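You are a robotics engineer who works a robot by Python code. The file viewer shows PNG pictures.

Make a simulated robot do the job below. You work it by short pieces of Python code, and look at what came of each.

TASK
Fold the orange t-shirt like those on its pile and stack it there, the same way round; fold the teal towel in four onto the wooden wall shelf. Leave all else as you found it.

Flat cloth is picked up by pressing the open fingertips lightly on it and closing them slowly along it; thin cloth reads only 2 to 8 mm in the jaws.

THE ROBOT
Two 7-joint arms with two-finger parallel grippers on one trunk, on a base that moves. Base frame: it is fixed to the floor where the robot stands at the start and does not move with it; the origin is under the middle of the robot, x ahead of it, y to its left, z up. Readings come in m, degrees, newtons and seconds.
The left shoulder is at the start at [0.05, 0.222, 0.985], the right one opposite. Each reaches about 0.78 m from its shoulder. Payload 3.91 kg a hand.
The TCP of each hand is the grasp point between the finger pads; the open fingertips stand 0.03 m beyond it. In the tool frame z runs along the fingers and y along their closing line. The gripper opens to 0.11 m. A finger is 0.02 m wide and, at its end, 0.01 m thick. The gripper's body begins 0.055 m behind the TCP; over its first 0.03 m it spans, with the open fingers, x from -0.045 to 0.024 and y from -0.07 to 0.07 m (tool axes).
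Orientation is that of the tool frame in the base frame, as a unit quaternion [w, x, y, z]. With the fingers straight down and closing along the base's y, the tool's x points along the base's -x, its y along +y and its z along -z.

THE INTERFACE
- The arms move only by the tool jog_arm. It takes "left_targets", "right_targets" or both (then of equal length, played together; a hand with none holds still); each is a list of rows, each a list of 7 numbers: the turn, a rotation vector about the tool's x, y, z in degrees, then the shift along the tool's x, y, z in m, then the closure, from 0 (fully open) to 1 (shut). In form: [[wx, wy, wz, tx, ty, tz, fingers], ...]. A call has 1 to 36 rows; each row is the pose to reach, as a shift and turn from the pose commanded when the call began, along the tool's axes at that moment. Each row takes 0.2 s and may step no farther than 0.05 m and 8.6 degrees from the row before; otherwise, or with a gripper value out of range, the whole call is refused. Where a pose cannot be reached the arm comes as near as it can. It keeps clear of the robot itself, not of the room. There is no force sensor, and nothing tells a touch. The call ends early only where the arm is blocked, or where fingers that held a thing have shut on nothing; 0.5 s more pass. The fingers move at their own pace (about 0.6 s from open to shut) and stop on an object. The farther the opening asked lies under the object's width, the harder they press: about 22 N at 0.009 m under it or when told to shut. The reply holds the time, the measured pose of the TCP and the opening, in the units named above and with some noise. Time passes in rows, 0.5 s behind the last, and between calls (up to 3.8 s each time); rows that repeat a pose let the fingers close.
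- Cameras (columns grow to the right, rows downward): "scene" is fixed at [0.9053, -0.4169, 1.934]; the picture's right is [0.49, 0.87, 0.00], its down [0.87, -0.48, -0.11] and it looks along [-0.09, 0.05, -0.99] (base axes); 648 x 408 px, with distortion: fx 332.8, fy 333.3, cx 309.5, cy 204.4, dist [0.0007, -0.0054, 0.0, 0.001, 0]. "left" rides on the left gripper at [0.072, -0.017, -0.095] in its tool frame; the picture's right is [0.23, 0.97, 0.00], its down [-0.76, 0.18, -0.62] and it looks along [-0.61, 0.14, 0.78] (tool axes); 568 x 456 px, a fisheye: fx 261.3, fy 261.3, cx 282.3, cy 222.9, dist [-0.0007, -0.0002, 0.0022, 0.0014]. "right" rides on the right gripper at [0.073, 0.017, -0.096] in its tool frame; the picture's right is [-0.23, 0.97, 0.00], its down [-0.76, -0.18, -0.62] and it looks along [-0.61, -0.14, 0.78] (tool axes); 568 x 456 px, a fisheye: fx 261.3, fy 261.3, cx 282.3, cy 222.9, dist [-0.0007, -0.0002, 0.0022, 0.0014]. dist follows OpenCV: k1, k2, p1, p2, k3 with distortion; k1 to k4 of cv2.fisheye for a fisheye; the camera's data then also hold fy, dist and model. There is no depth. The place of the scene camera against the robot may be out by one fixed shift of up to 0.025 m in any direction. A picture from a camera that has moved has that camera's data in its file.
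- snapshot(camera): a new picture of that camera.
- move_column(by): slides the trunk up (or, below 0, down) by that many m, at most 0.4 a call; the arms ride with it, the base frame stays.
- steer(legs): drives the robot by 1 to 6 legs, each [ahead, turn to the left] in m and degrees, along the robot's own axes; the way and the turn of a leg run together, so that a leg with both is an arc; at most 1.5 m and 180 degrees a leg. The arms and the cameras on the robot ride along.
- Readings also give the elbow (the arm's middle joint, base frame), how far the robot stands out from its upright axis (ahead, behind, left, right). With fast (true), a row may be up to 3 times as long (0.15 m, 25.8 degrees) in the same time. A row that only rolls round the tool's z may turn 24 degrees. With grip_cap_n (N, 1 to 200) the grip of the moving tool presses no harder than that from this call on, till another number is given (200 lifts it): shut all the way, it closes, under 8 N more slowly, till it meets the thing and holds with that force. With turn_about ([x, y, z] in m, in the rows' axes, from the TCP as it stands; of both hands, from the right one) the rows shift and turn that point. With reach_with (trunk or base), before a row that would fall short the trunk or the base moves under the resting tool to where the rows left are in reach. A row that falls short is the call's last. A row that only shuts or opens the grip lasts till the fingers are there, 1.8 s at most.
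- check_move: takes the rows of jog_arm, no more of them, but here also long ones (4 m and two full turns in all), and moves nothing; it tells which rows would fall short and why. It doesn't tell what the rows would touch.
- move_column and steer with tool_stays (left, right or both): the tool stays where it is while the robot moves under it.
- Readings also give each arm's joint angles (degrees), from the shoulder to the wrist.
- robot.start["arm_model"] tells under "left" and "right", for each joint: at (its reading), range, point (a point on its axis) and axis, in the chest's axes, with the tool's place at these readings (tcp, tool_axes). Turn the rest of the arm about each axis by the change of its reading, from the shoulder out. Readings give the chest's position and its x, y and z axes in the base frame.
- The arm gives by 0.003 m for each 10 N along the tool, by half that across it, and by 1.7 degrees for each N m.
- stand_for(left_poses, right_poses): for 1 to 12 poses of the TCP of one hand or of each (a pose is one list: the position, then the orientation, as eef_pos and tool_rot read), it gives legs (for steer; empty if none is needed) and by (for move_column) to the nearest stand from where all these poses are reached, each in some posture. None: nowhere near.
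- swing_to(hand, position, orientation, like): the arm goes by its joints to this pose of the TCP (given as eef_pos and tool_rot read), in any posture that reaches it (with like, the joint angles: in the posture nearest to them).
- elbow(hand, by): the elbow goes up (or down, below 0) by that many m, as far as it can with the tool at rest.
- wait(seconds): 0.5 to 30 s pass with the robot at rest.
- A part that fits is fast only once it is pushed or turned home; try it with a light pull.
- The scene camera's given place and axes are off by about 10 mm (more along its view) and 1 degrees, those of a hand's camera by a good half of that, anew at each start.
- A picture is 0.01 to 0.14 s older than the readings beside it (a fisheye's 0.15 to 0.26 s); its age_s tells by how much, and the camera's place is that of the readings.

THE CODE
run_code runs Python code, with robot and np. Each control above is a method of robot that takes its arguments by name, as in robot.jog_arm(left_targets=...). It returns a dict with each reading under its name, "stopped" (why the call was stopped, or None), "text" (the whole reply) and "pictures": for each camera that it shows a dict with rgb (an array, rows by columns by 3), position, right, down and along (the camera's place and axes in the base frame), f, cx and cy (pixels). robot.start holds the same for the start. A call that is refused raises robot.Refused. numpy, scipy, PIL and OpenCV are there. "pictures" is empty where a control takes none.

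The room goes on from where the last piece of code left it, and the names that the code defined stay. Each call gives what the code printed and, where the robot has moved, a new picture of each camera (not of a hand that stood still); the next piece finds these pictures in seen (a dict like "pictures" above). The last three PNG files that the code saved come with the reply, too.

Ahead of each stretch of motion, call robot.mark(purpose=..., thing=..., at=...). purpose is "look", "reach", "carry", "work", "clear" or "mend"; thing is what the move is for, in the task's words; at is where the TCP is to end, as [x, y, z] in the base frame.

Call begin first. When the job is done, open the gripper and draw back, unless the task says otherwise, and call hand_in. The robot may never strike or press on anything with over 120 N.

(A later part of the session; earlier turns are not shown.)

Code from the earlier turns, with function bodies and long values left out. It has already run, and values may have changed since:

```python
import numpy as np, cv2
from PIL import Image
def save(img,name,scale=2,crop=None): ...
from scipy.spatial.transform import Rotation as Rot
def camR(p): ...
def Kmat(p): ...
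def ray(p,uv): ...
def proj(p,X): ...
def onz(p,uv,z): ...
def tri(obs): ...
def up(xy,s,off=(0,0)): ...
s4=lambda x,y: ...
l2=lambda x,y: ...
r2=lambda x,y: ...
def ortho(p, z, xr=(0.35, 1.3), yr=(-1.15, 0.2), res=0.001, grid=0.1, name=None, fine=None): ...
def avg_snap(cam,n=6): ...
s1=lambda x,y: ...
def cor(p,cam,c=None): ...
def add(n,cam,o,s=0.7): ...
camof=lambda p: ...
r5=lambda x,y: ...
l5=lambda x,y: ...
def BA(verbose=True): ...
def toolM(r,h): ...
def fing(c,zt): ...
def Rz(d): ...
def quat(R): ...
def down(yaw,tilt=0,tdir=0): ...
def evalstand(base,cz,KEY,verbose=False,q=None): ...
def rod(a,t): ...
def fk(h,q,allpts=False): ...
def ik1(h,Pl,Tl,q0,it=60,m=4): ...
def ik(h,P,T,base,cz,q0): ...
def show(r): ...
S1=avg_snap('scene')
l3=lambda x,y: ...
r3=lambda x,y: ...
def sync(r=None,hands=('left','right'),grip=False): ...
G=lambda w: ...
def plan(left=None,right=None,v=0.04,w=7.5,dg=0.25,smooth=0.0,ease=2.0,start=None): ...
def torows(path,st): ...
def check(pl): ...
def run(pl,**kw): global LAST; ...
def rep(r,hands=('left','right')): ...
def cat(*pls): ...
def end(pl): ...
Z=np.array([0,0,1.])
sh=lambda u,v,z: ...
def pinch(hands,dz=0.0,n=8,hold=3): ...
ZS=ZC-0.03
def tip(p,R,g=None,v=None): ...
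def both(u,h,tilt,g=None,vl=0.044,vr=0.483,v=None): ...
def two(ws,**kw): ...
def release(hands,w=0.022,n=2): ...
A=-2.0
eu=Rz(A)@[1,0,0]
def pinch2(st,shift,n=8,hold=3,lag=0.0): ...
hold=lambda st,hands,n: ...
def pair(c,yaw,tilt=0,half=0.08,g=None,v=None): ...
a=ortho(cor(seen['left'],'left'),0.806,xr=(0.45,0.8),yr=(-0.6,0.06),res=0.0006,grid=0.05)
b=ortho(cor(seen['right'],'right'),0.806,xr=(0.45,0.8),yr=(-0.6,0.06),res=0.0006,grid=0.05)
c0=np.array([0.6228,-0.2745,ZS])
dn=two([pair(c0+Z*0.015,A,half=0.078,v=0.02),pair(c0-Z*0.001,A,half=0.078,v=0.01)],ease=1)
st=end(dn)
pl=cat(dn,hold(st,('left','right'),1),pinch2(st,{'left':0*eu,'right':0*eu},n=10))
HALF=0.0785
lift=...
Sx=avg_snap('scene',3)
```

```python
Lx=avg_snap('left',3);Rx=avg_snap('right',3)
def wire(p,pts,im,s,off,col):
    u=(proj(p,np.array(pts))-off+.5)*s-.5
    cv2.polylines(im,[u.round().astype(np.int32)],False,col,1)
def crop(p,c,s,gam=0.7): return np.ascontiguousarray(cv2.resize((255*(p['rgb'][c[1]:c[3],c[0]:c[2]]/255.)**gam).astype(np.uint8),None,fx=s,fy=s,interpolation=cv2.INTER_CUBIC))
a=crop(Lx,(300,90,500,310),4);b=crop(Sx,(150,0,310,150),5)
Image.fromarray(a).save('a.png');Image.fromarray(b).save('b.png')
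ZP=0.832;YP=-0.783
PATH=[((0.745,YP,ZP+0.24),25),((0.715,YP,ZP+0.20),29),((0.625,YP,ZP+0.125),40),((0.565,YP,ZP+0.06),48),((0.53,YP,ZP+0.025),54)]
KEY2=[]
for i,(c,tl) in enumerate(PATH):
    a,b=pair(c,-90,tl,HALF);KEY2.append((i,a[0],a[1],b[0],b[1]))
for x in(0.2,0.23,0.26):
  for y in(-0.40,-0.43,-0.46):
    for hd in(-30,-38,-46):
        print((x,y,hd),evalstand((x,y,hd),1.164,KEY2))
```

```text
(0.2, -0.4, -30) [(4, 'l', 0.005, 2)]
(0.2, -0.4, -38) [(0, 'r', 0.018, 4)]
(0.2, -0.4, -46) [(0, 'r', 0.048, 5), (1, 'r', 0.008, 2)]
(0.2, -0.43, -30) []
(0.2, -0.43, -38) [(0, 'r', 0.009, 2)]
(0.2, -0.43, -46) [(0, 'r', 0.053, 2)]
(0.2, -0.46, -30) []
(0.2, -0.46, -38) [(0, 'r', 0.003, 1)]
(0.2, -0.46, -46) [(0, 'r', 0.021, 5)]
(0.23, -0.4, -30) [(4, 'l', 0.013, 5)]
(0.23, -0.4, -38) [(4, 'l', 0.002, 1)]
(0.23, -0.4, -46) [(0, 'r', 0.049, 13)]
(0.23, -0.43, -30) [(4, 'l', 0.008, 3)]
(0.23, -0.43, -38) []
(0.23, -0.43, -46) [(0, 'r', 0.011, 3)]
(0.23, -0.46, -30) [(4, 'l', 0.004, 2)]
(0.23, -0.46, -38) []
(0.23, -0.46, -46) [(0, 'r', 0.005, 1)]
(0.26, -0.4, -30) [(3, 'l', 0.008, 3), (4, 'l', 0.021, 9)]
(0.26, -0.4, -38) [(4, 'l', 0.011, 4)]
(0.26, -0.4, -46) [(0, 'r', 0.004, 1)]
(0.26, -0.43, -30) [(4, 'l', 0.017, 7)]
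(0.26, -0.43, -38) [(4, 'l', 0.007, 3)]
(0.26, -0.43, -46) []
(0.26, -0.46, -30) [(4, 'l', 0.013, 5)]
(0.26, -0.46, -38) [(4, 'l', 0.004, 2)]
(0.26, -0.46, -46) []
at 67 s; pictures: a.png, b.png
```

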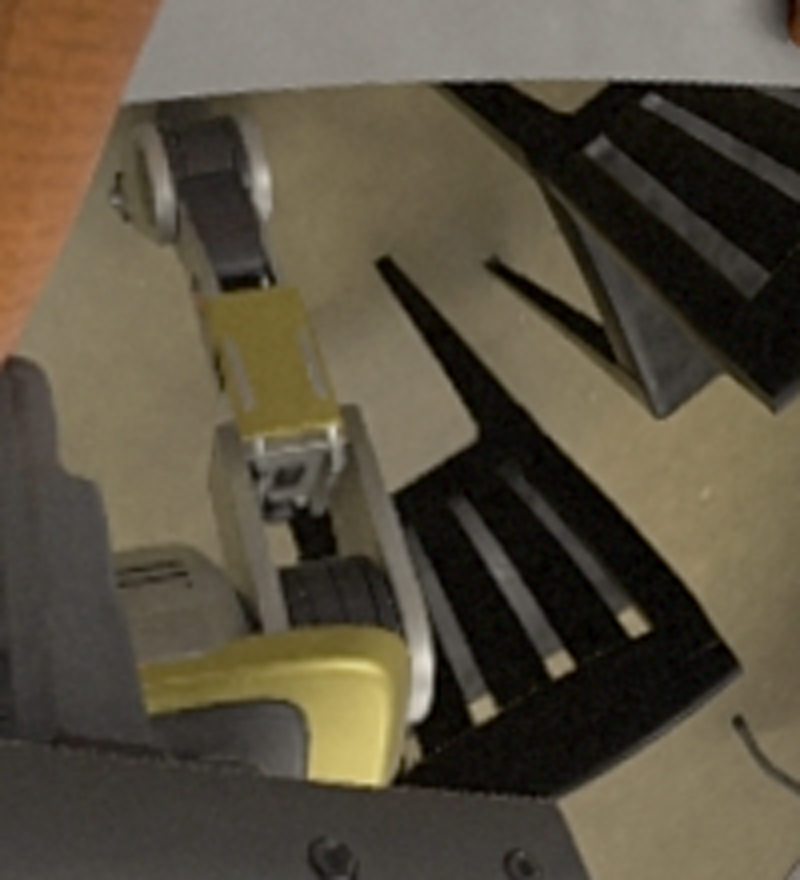

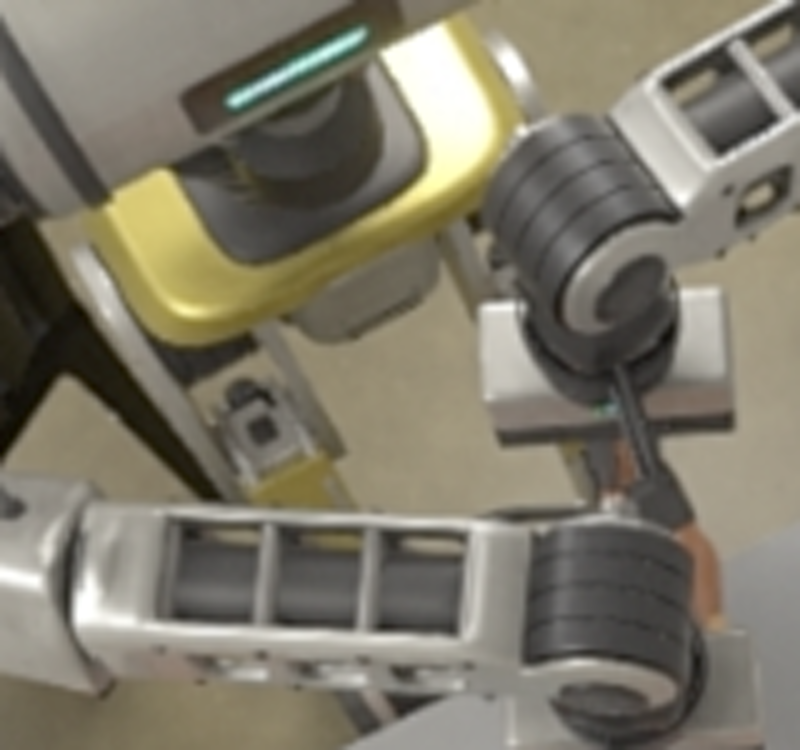

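```python
Lc=cor(Lx,'left');Sc=cor(Sx,'scene')
la=lambda x,y:(Lc,up((x,y),4,(300,90))); sb=lambda x,y:(Sc,up((x,y),5,(150,0)))
for n,o in {'pelvis corner':[la(378,665),sb(178,308)],'hip plate':[la(420,690),sb(85,255)],'thigh plate top out':[la(342,428),sb(255,490)],'ch2 rail':[la(775,410),(Sc,s1(330,530)[1])],'ch1 rail b':[la(740,665),(Sc,s1(100,318)[1])],
  'knee out':[la(265,180),(cor(S1,'scene'),(216.5,133))]}.items():
    X,e=tri(o);print(n,X,X-[0.2,-0.318,0],e)
def sim(legs,st):
    x,y,h=st;out=[]
    for d,t in legs:
        for i in range(20):
            hm=h+t/40;x+=d/20*np.cos(np.radians(hm));y+=d/20*np.sin(np.radians(hm));h+=t/20;out.append((x,y,h))
    return np.array(out)
FOOT=np.array([(0.19,0.18),(0.19,-0.18),(-0.05,-0.2),(-0.2,-0.2),(-0.29,-0.15),(-0.29,0.15),(-0.2,0.2),(-0.05,0.2)])
CH=[np.array([(0.263,-0.755),(0.30,-0.775),(0.485,-1.03),(0.2,-1.25),(-0.02,-0.96)]),np.array([(-0.135,-0.545),(0.005,-0.77),(0.005,-0.85),(-0.29,-1.03),(-0.45,-0.72)])]
def clear(tr):
    best=[9,9]
    for x,y,h in tr:
        F=(FOOT@Rz(h)[:2,:2].T+[x,y]).astype(np.float32)
        for i,c in enumerate(CH):
            c=c.astype(np.float32)
            d=min([-cv2.pointPolygonTest(F*1000,tuple(map(float,p*1000)),True) for p in c]+[-cv2.pointPolygonTest(c*1000,tuple(map(float,p*1000)),True) for p in F])/1000
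            best[i]=min(best[i],round(d,3))
    return best
for legs in([[0,-75],[0.12,0],[0,38]],[[0,-90],[0.125,53]],[[0,-80],[0.06,0],[0.06,42]]):
    tr=sim(legs,(0.2,-0.318,0));print(legs,tr[-1],clear(tr),evalstand(tr[-1],1.164,KEY2))
```

```text
pelvis corner [ 0.1971 -0.4424  0.8633] [-0.0029 -0.1244  0.8633] [0.002, 0.002]
hip plate [ 0.1111 -0.4876  0.8239] [-0.0889 -0.1696  0.8239] [0.0095, 0.0095]
thigh plate top out [ 0.2562 -0.464   0.7203] [ 0.0562 -0.146   0.7203] [0.0005, 0.0005]
ch2 rail [ 0.2683 -0.7565  0.7873] [ 0.0683 -0.4385  0.7873] [0.0006, 0.0006]
ch1 rail b [-0.0378 -0.8625  0.7489] [-0.2378 -0.5445  0.7489] [0.0012, 0.0012]
knee out [ 0.3052 -0.4939  0.4521] [ 0.1052 -0.1759  0.4521] [0.0106, 0.0106]
[[0, -75], [0.12, 0], [0, 38]] [  0.2311  -0.4339 -37.    ] [0.061, 0.1] []
[[0, -90], [0.125, 53]] [  0.2538  -0.4259 -37.    ] [0.075, 0.102] [(4, 'l', 0.007, 3)]
[[0, -80], [0.06, 0], [0.06, 42]] [  0.2406  -0.4274 -38.    ] [0.07, 0.101] []
at 67 s; pictures: none, as the robot has not moved
```

```python
robot.mark(purpose='carry',thing='orange t-shirt',at=[0.73,-0.705,1.10])
r=robot.steer(legs=[[0,-78],[0.075,0],[0.05,40]]);LAST=r;show(r);sync(r)
ws=[pair(c,-90,tl,HALF) for c,tl in PATH]
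to=two([pair((0.745,YP,ZP+0.25),-90,25,HALF)],v=0.03,w=5)
lay=two(ws,v=0.02,smooth=0.8,start=end(to))
check(cat(to,lay))
```

```text
stopped None
clock 73.7
left_eef_pos [0.5416, -0.6149, 1.1298]
left_tool_rot [0.0, 0.848, -0.531, 0.001]
left_grip_width 0.0072
left_joint angles [115.4, 25.4, -87.5, 107.5, -64.1, 95.5, 58.8]
left_elbow [0.681, -0.365, 1.283]
right_eef_pos [0.6093, -0.7566, 1.1298]
right_tool_rot [-0.002, 0.847, -0.531, 0.0]
right_grip_width 0.0081
right_joint angles [117.4, 8.6, -103.5, 67.2, -61.5, 92.6, 81.3]
right_elbow [0.329, -0.825, 1.297]
robot x, y, heading [0.2379, -0.4331, -39.0]
stands out [0.58, 0.29, 0.39, 0.32]
chest position [0.2393, -0.4336, 1.1637]
trunk travel left (down, up) [-0.406, 0.077]
check 29 rows: every row is in reach
at 74 s; pictures: scene, right, left
```

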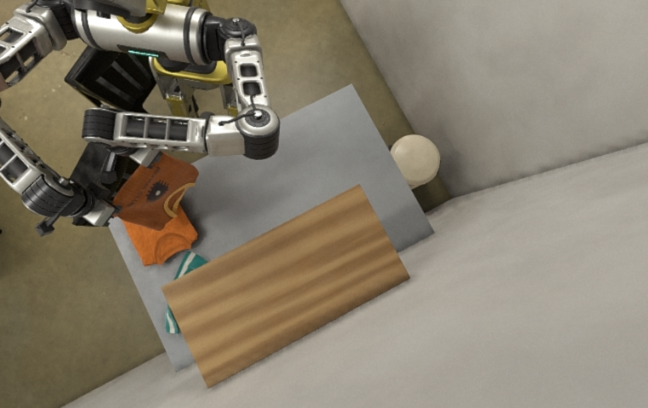

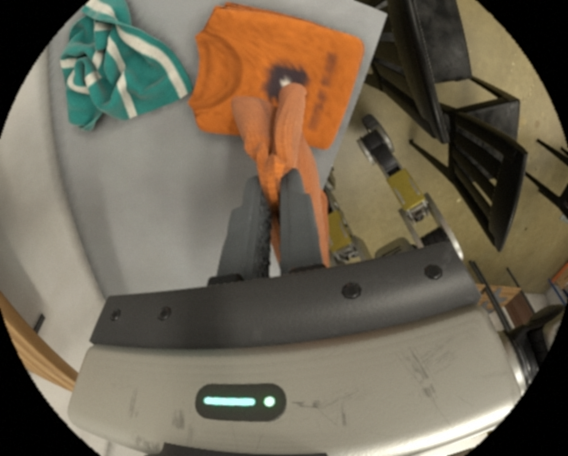

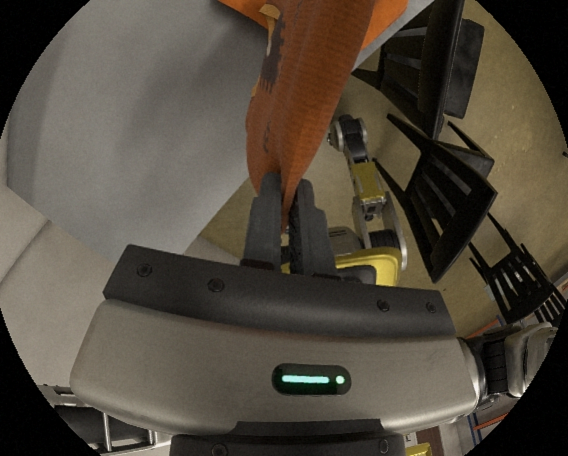

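```python
robot.mark(purpose='carry',thing='orange t-shirt',at=to['left'][-1][0].tolist())
r=run(to)
Sx=avg_snap('scene',3);Lx=avg_snap('left',3);Rx=avg_snap('right',3)
Image.fromarray(crop(Sx,(40,130,240,330),6,1)).save('a.png')
Image.fromarray(crop(Rx,(120,0,450,230),4,1)).save('b.png')
Image.fromarray(crop(Lx,(120,0,450,230),4,1)).save('c.png')
```

```text
left at [ 0.7323 -0.7051  1.1084] err mm [-0.  -0.6 -0.8] deg 0.40 w 0.0072 q [111, 16, -99, 75, -94, 95, 6] elb [0.669, -0.418, 1.265]
right at [ 0.7324 -0.8613  1.1089] err mm [ 0.1  0.2 -0.3] deg 0.19 w 0.0081 q [106, 1, -103, 33, -68, 72, 82] elb [0.372, -0.806, 1.241]
t 76.3 chest [0.2393, -0.4339, 1.1638]
at 77 s; pictures: scene, right, left, a.png, b.png, c.png
```

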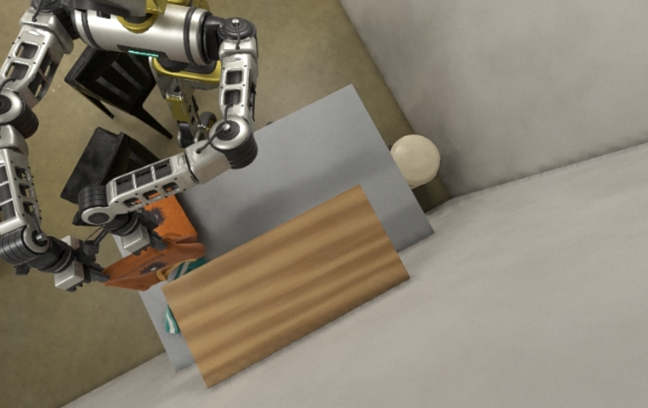

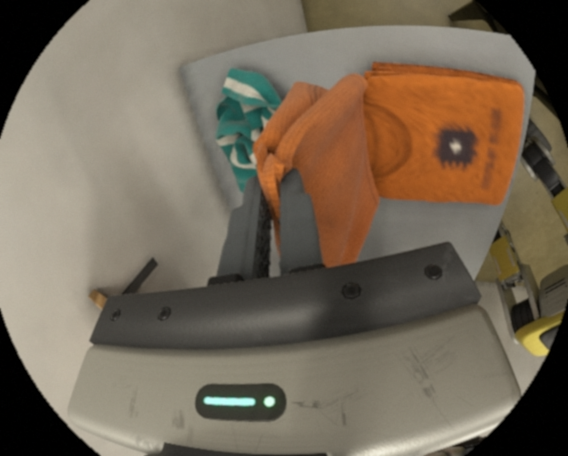

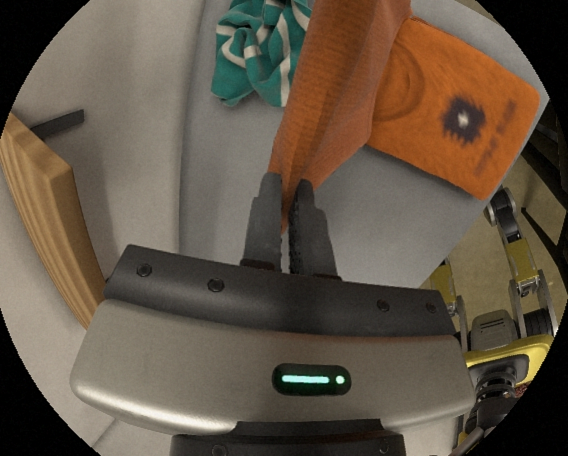

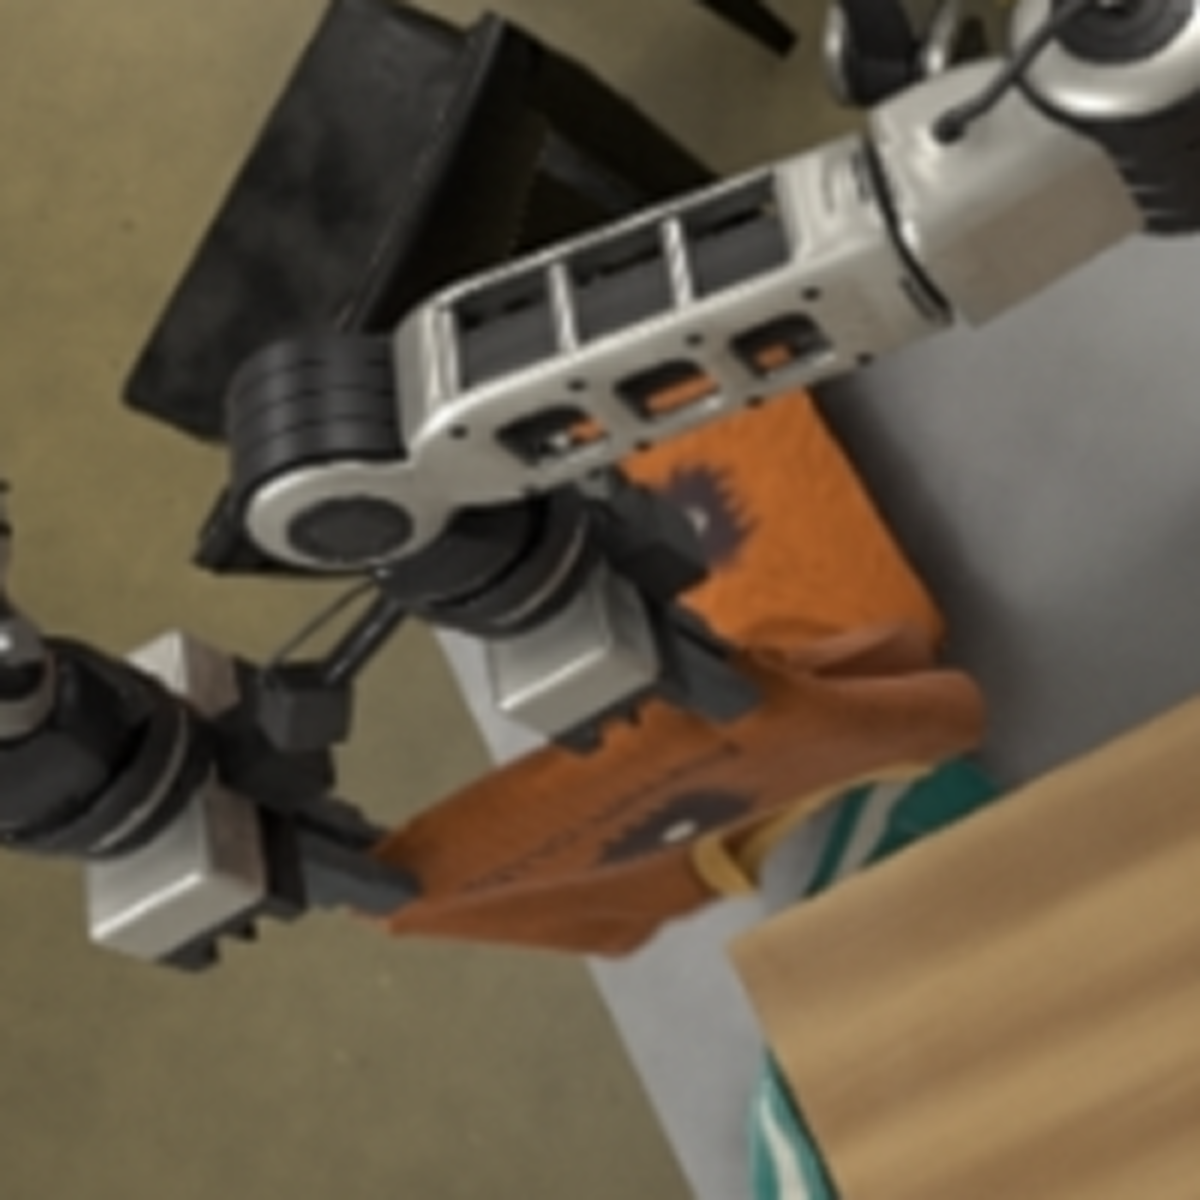

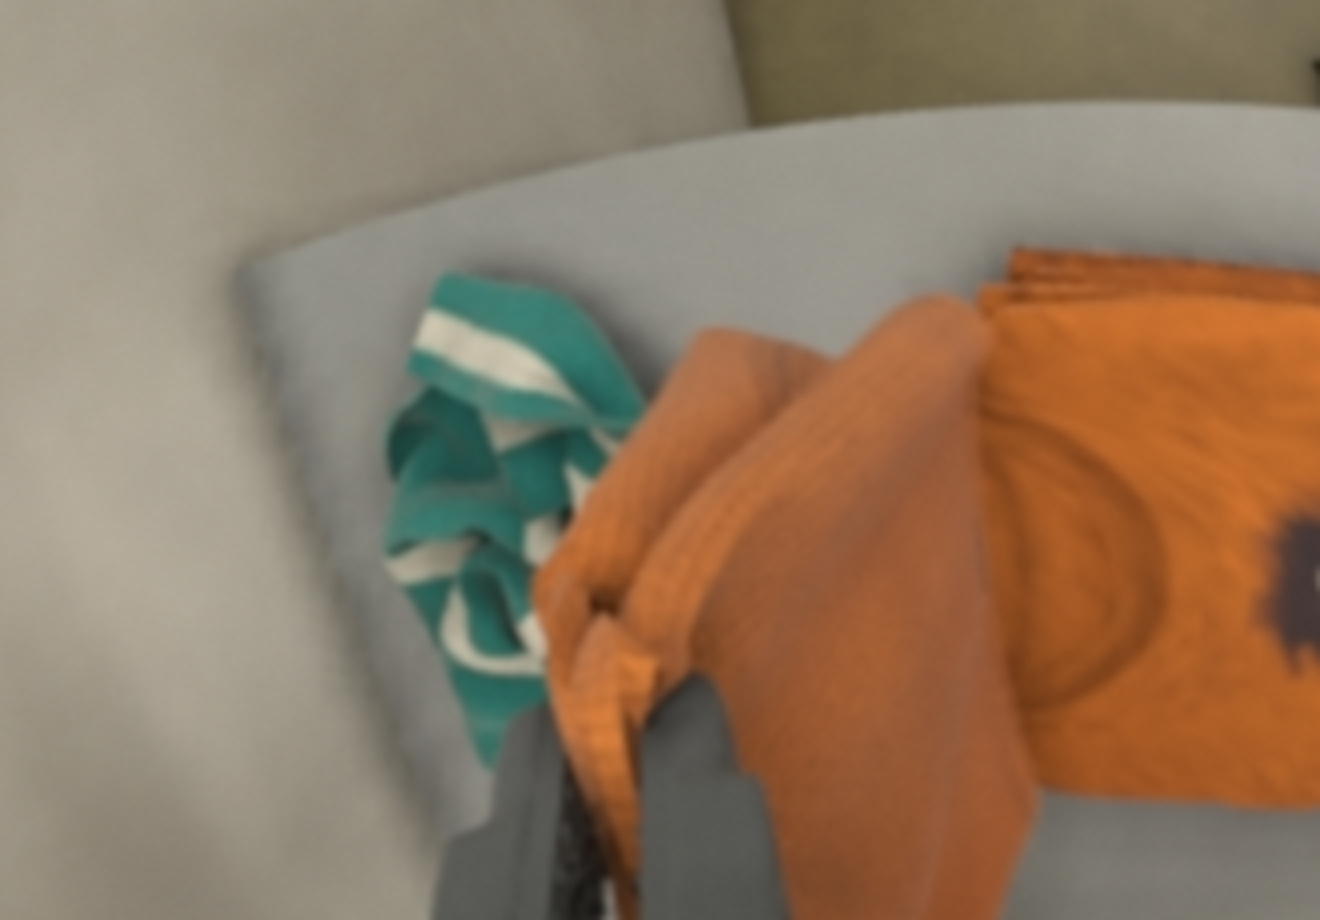

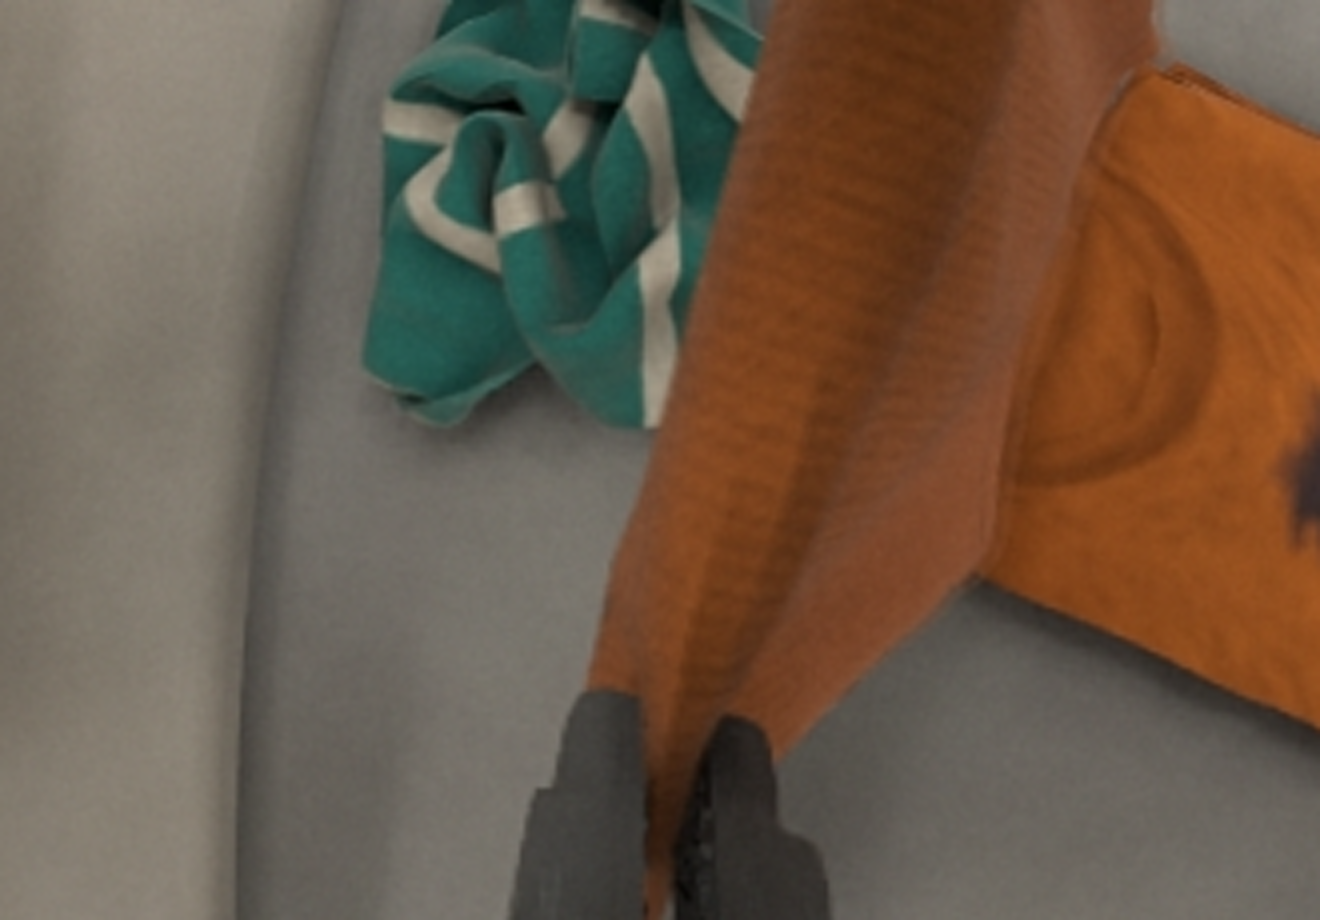

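```python
PATH=[((0.748,YP,ZP+0.205),27),((0.715,YP,ZP+0.18),30),((0.628,YP,ZP+0.118),40),((0.57,YP,ZP+0.06),48),((0.54,YP,ZP+0.03),53)]
lay=two([pair(c,-90,tl,HALF) for c,tl in PATH],v=0.018,smooth=0.7)
c=check(lay)
if 'every row' in c['text']:
    robot.mark(purpose='carry',thing='orange t-shirt',at=lay['left'][-1][0].tolist())
    r=run(lay)
    Sx=avg_snap('scene',3);Lx=avg_snap('left',3);Rx=avg_snap('right',3)
    kw=dict(xr=(0.45,0.8),yr=(-0.95,-0.62),res=0.0006,grid=0.05)
    Image.fromarray(np.hstack([ortho(cor(Sx,'scene'),0.848,**kw),ortho(cor(Lx,'left'),0.848,**kw),ortho(cor(Rx,'right'),0.848,**kw)])).save('a.png')
```

```text
check 21 rows: every row is in reach
left at [ 0.5155 -0.7048  0.88  ] err mm [-0.5 -0.3 -0.1] deg 0.38 w 0.0072 q [89, -20, -123, 88, -116, 104, 62] elb [0.558, -0.556, 1.1489]
right at [ 0.5157 -0.8619  0.8801] err mm [-0.3 -0.4  0. ] deg 0.23 w 0.0081 q [69, 60, -99, 112, -151, 23, 139] elb [0.104, -0.928, 1.102]
t 82.8 chest [0.2393, -0.4338, 1.1641]
at 83 s; pictures: scene, right, left, a.png
```

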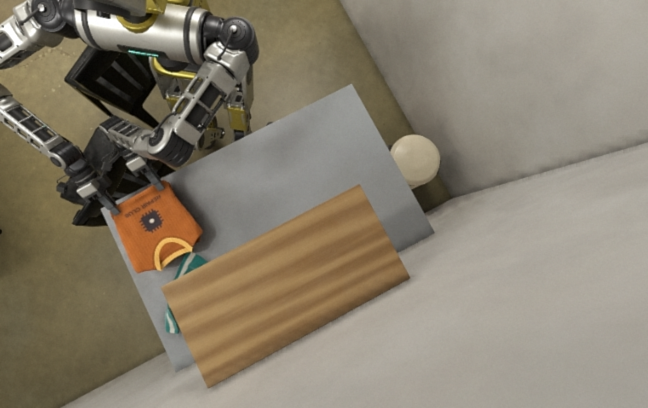

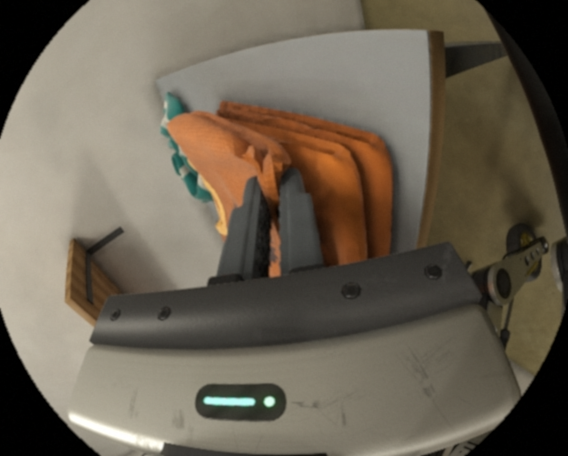

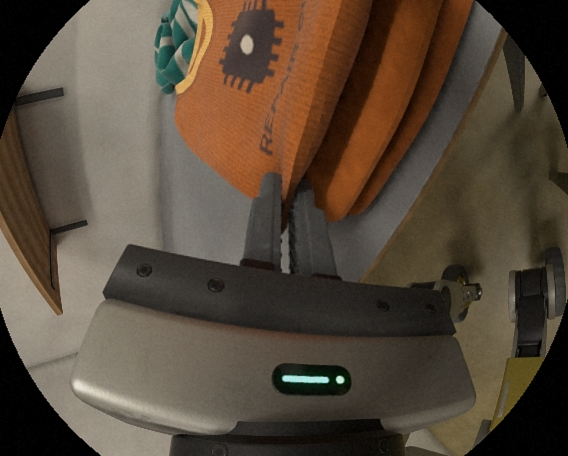

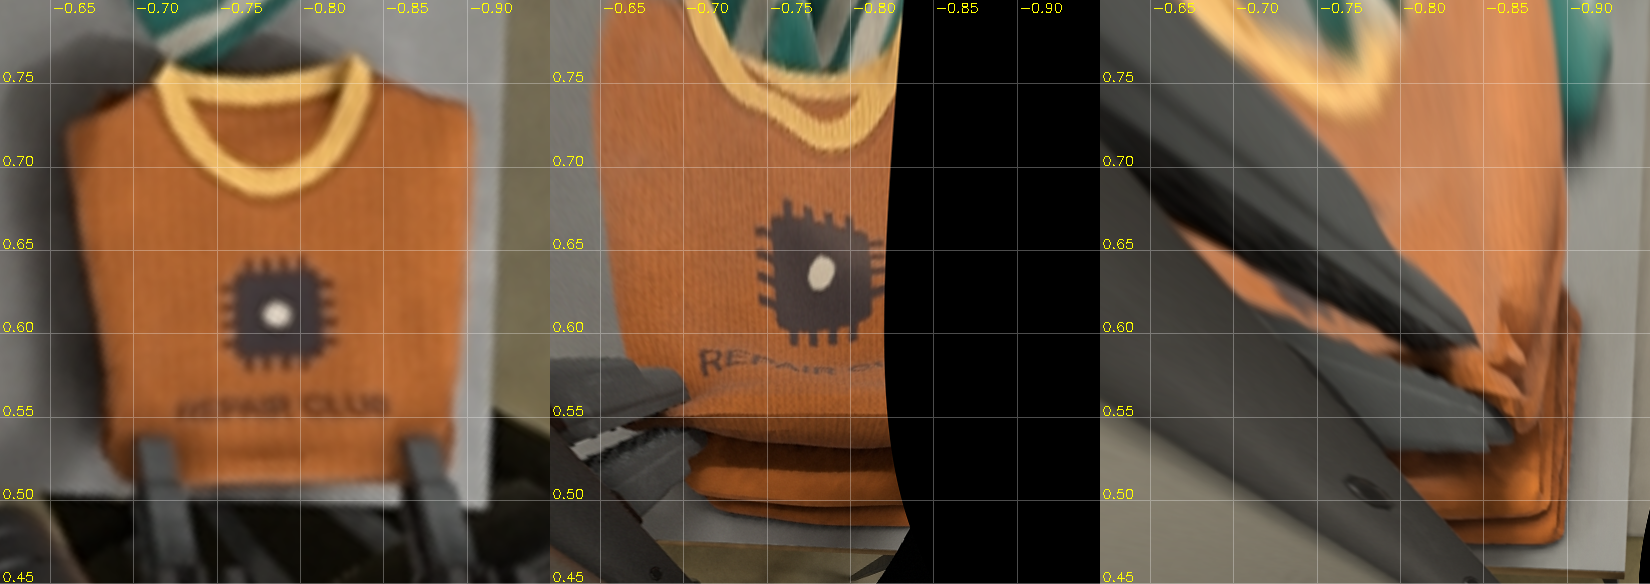

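```python
Image.fromarray(crop(Sx,(90,165,220,290),9,0.9)).save('a.png')
Image.fromarray(crop(Rx,(140,70,420,280),5,0.9)).save('b.png')
Image.fromarray(crop(Lx,(140,0,480,250),4,0.8)).save('c.png')
import importlib
for m in('numba','mujoco','torch','jax','matplotlib','skimage'):
    print(m,importlib.util.find_spec(m) is not None)
```

```text
numba False
mujoco True
torch False
jax False
matplotlib False
skimage False
at 83 s; pictures: a.png, b.png, c.png
```

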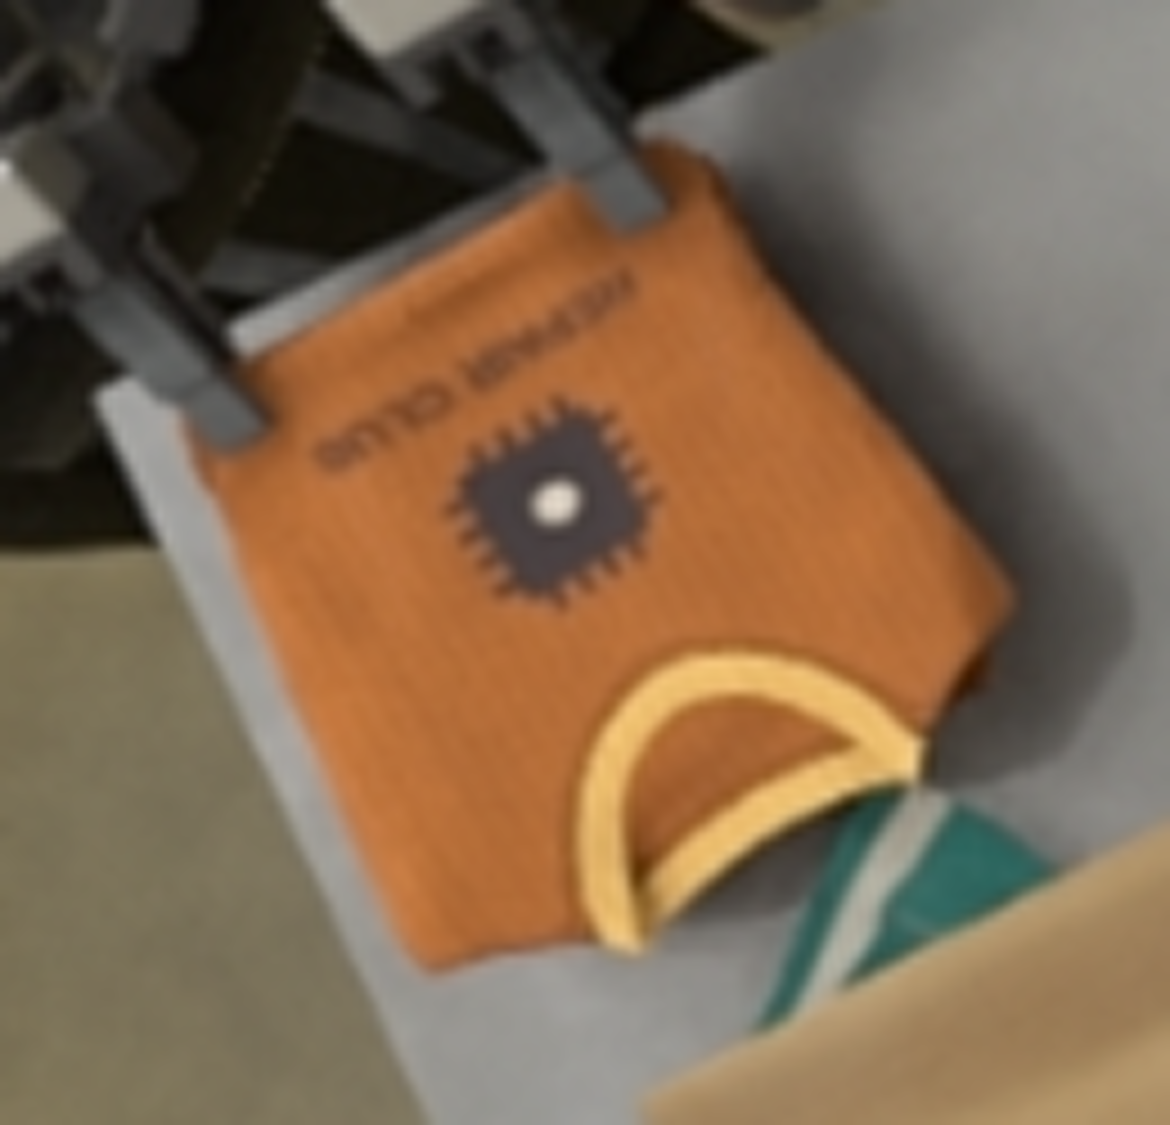

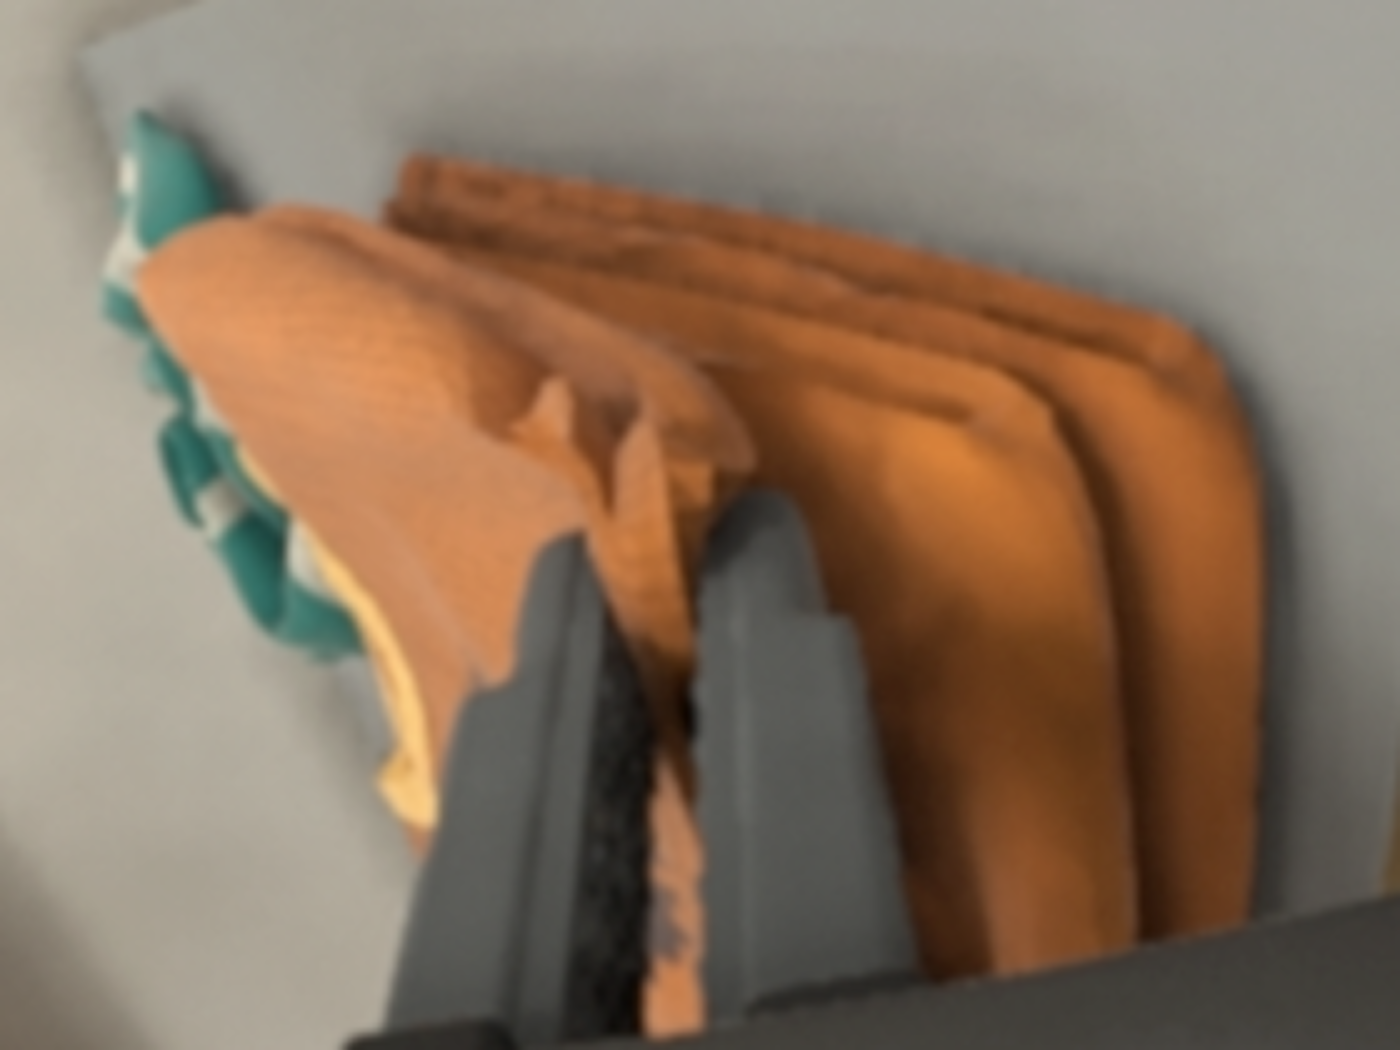

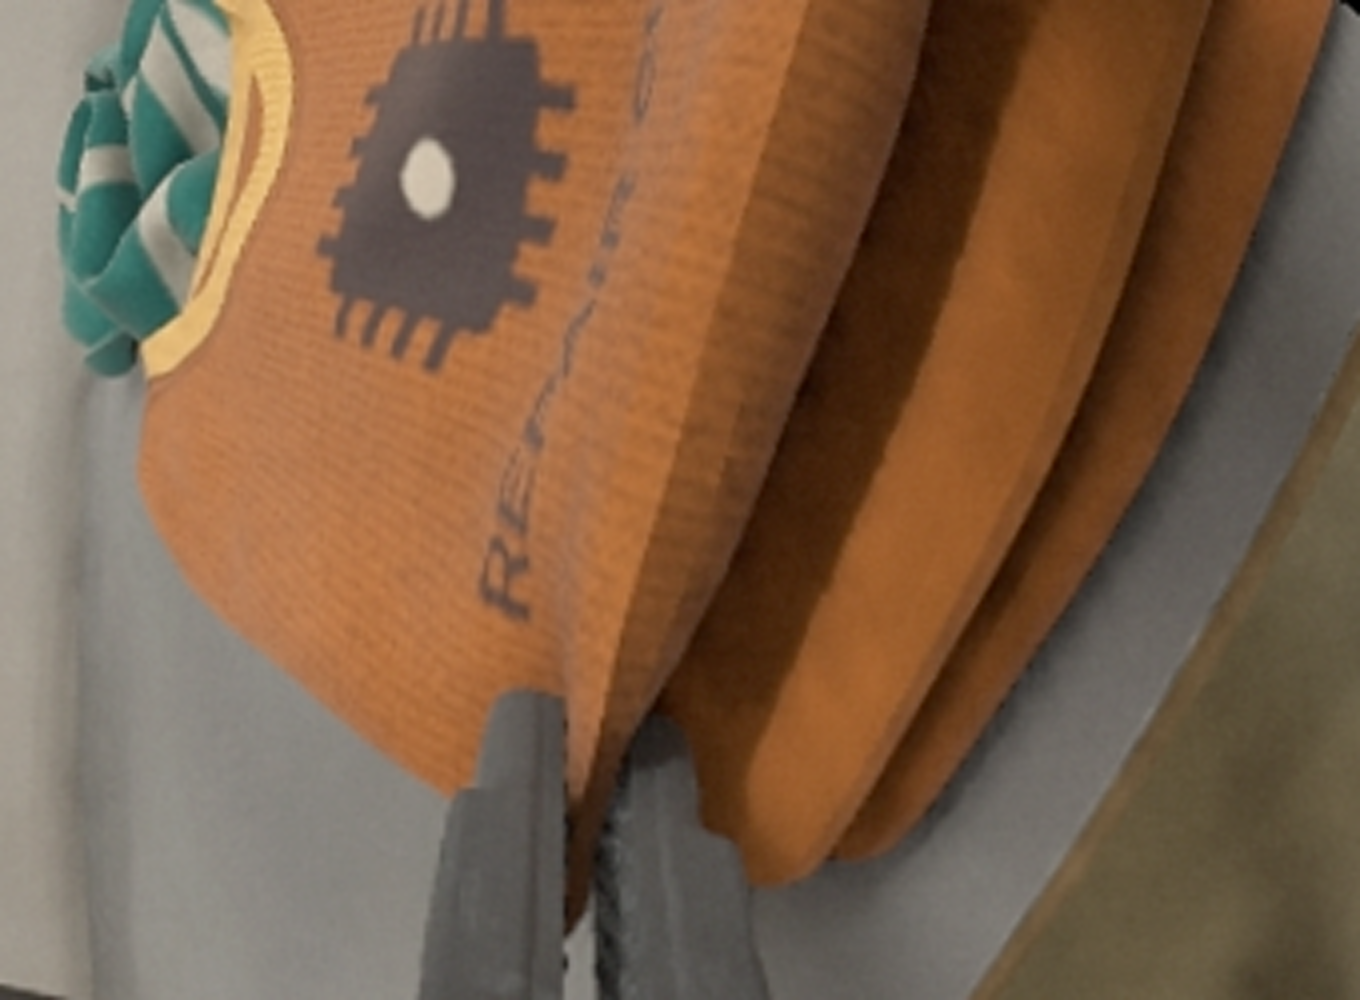

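```python
Lc=cor(Lx,'left');Sc=cor(Sx,'scene');Rc=cor(Rx,'right')
sa=lambda x,y:(Sc,up((x,y),9,(90,165)));lc=lambda x,y:(Lc,up((x,y),4,(140,0)));rb=lambda x,y:(Rc,up((x,y),5,(140,70)))
for n,o in {'logo':[sa(553,501),lc(427,179)],'collar tip L':[sa(920,765),lc(145,362)],'shoulder L':[sa(1010,600),lc(138,475)],'shoulder R':[sa(440,972),rb(137,275)],'collar low':[sa(690,655),lc(293,70)]}.items():
    print(n,*tri(o))
for z in(0.85,0.865,0.88):
    print(z,onz(Sc,sa(1016,598)[1],z),onz(Sc,sa(420,962)[1],z))
```

```text
logo [ 0.6141 -0.7825  0.8607] [0.0004, 0.0004]
collar tip L [ 0.7607 -0.7136  0.8617] [0.0009, 0.0009]
shoulder L [ 0.7311 -0.6718  0.8664] [0.0152, 0.0152]
shoulder R [ 0.7422 -0.8892  0.8681] [0.002, 0.002]
collar low [ 0.6848 -0.7865  0.854 ] [0.018, 0.018]
0.85 [ 0.7235 -0.6592  0.85  ] [ 0.7325 -0.8999  0.85  ]
0.865 [ 0.7261 -0.6555  0.865 ] [ 0.735  -0.8928  0.865 ]
0.88 [ 0.7287 -0.6518  0.88  ] [ 0.7375 -0.8858  0.88  ]
at 83 s; pictures: none, as the robot has not moved
```

```python
def vpair(c,tilt,half,lean,yaw=-90,g=None,v=None):
    d=Rz(yaw)@[1,0,0];R=down(yaw,tilt,yaw+90);c=np.array(c,float)
    Ry=lambda a:Rot.from_euler('y',a,degrees=True).as_matrix()
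    return tip(c-half*d,R@Ry(lean),g,v),tip(c+half*d,R@Ry(-lean),g,v)
upb=two([vpair((0.575,YP,ZP+0.07),48,HALF,0),vpair((0.645,YP,ZP+0.15),40,HALF-0.004,3),vpair((0.725,YP,ZP+0.225),34,HALF-0.012,11),vpair((0.745,YP,ZP+0.245),32,0.060,16)],v=0.025,w=4,smooth=0.7)
layb=two([vpair((0.748,YP,ZP+0.205),33,0.060,16),vpair((0.715,YP,ZP+0.18),35,0.060,16),vpair((0.628,YP,ZP+0.118),42,0.060,16),vpair((0.575,YP,ZP+0.062),48,0.066,11),vpair((0.535,YP,ZP+0.03),52,HALF,0)],v=0.018,w=4,smooth=0.7,start=end(upb))
check(upb);check(cat(upb,layb))
```

```text
check 15 rows: every row is in reach
check 36 rows: every row is in reach
at 83 s; pictures: scene
```

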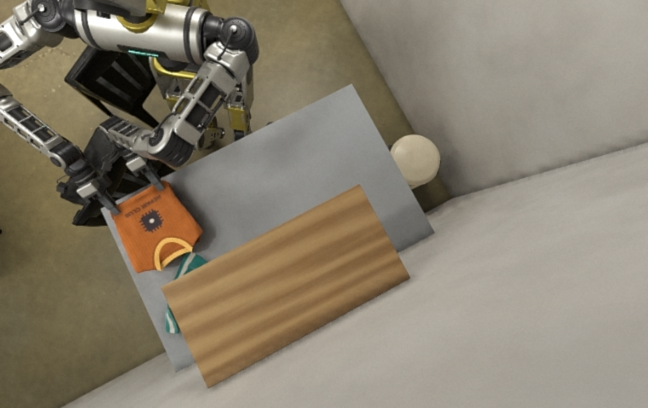

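```python
robot.mark(purpose='mend',thing='orange t-shirt',at=upb['left'][-1][0].tolist())
r=run(upb)
Sx=avg_snap('scene',3);Lx=avg_snap('left',3);Rx=avg_snap('right',3)
Image.fromarray(crop(Sx,(40,130,240,330),6,1)).save('a.png')
Image.fromarray(crop(Rx,(120,0,450,280),4,1)).save('b.png')
Image.fromarray(crop(Lx,(120,0,450,280),4,1)).save('c.png')
```

```text
left at [ 0.7302 -0.7143  1.1011] err mm [ 0.5  0.4 -0.4] deg 0.22 w 0.0069 q [111, 24, -101, 92, -106, 80, 14] elb [0.687, -0.378, 1.261]
right at [ 0.7297 -0.8509  1.1018] err mm [-0.   0.4  0.3] deg 0.20 w 0.0081 q [98, 7, -85, 37, -68, 72, 75] elb [0.356, -0.838, 1.208]
t 86.5 chest [0.2393, -0.4338, 1.1649]
at 87 s; pictures: scene, right, left, a.png, b.png, c.png
```

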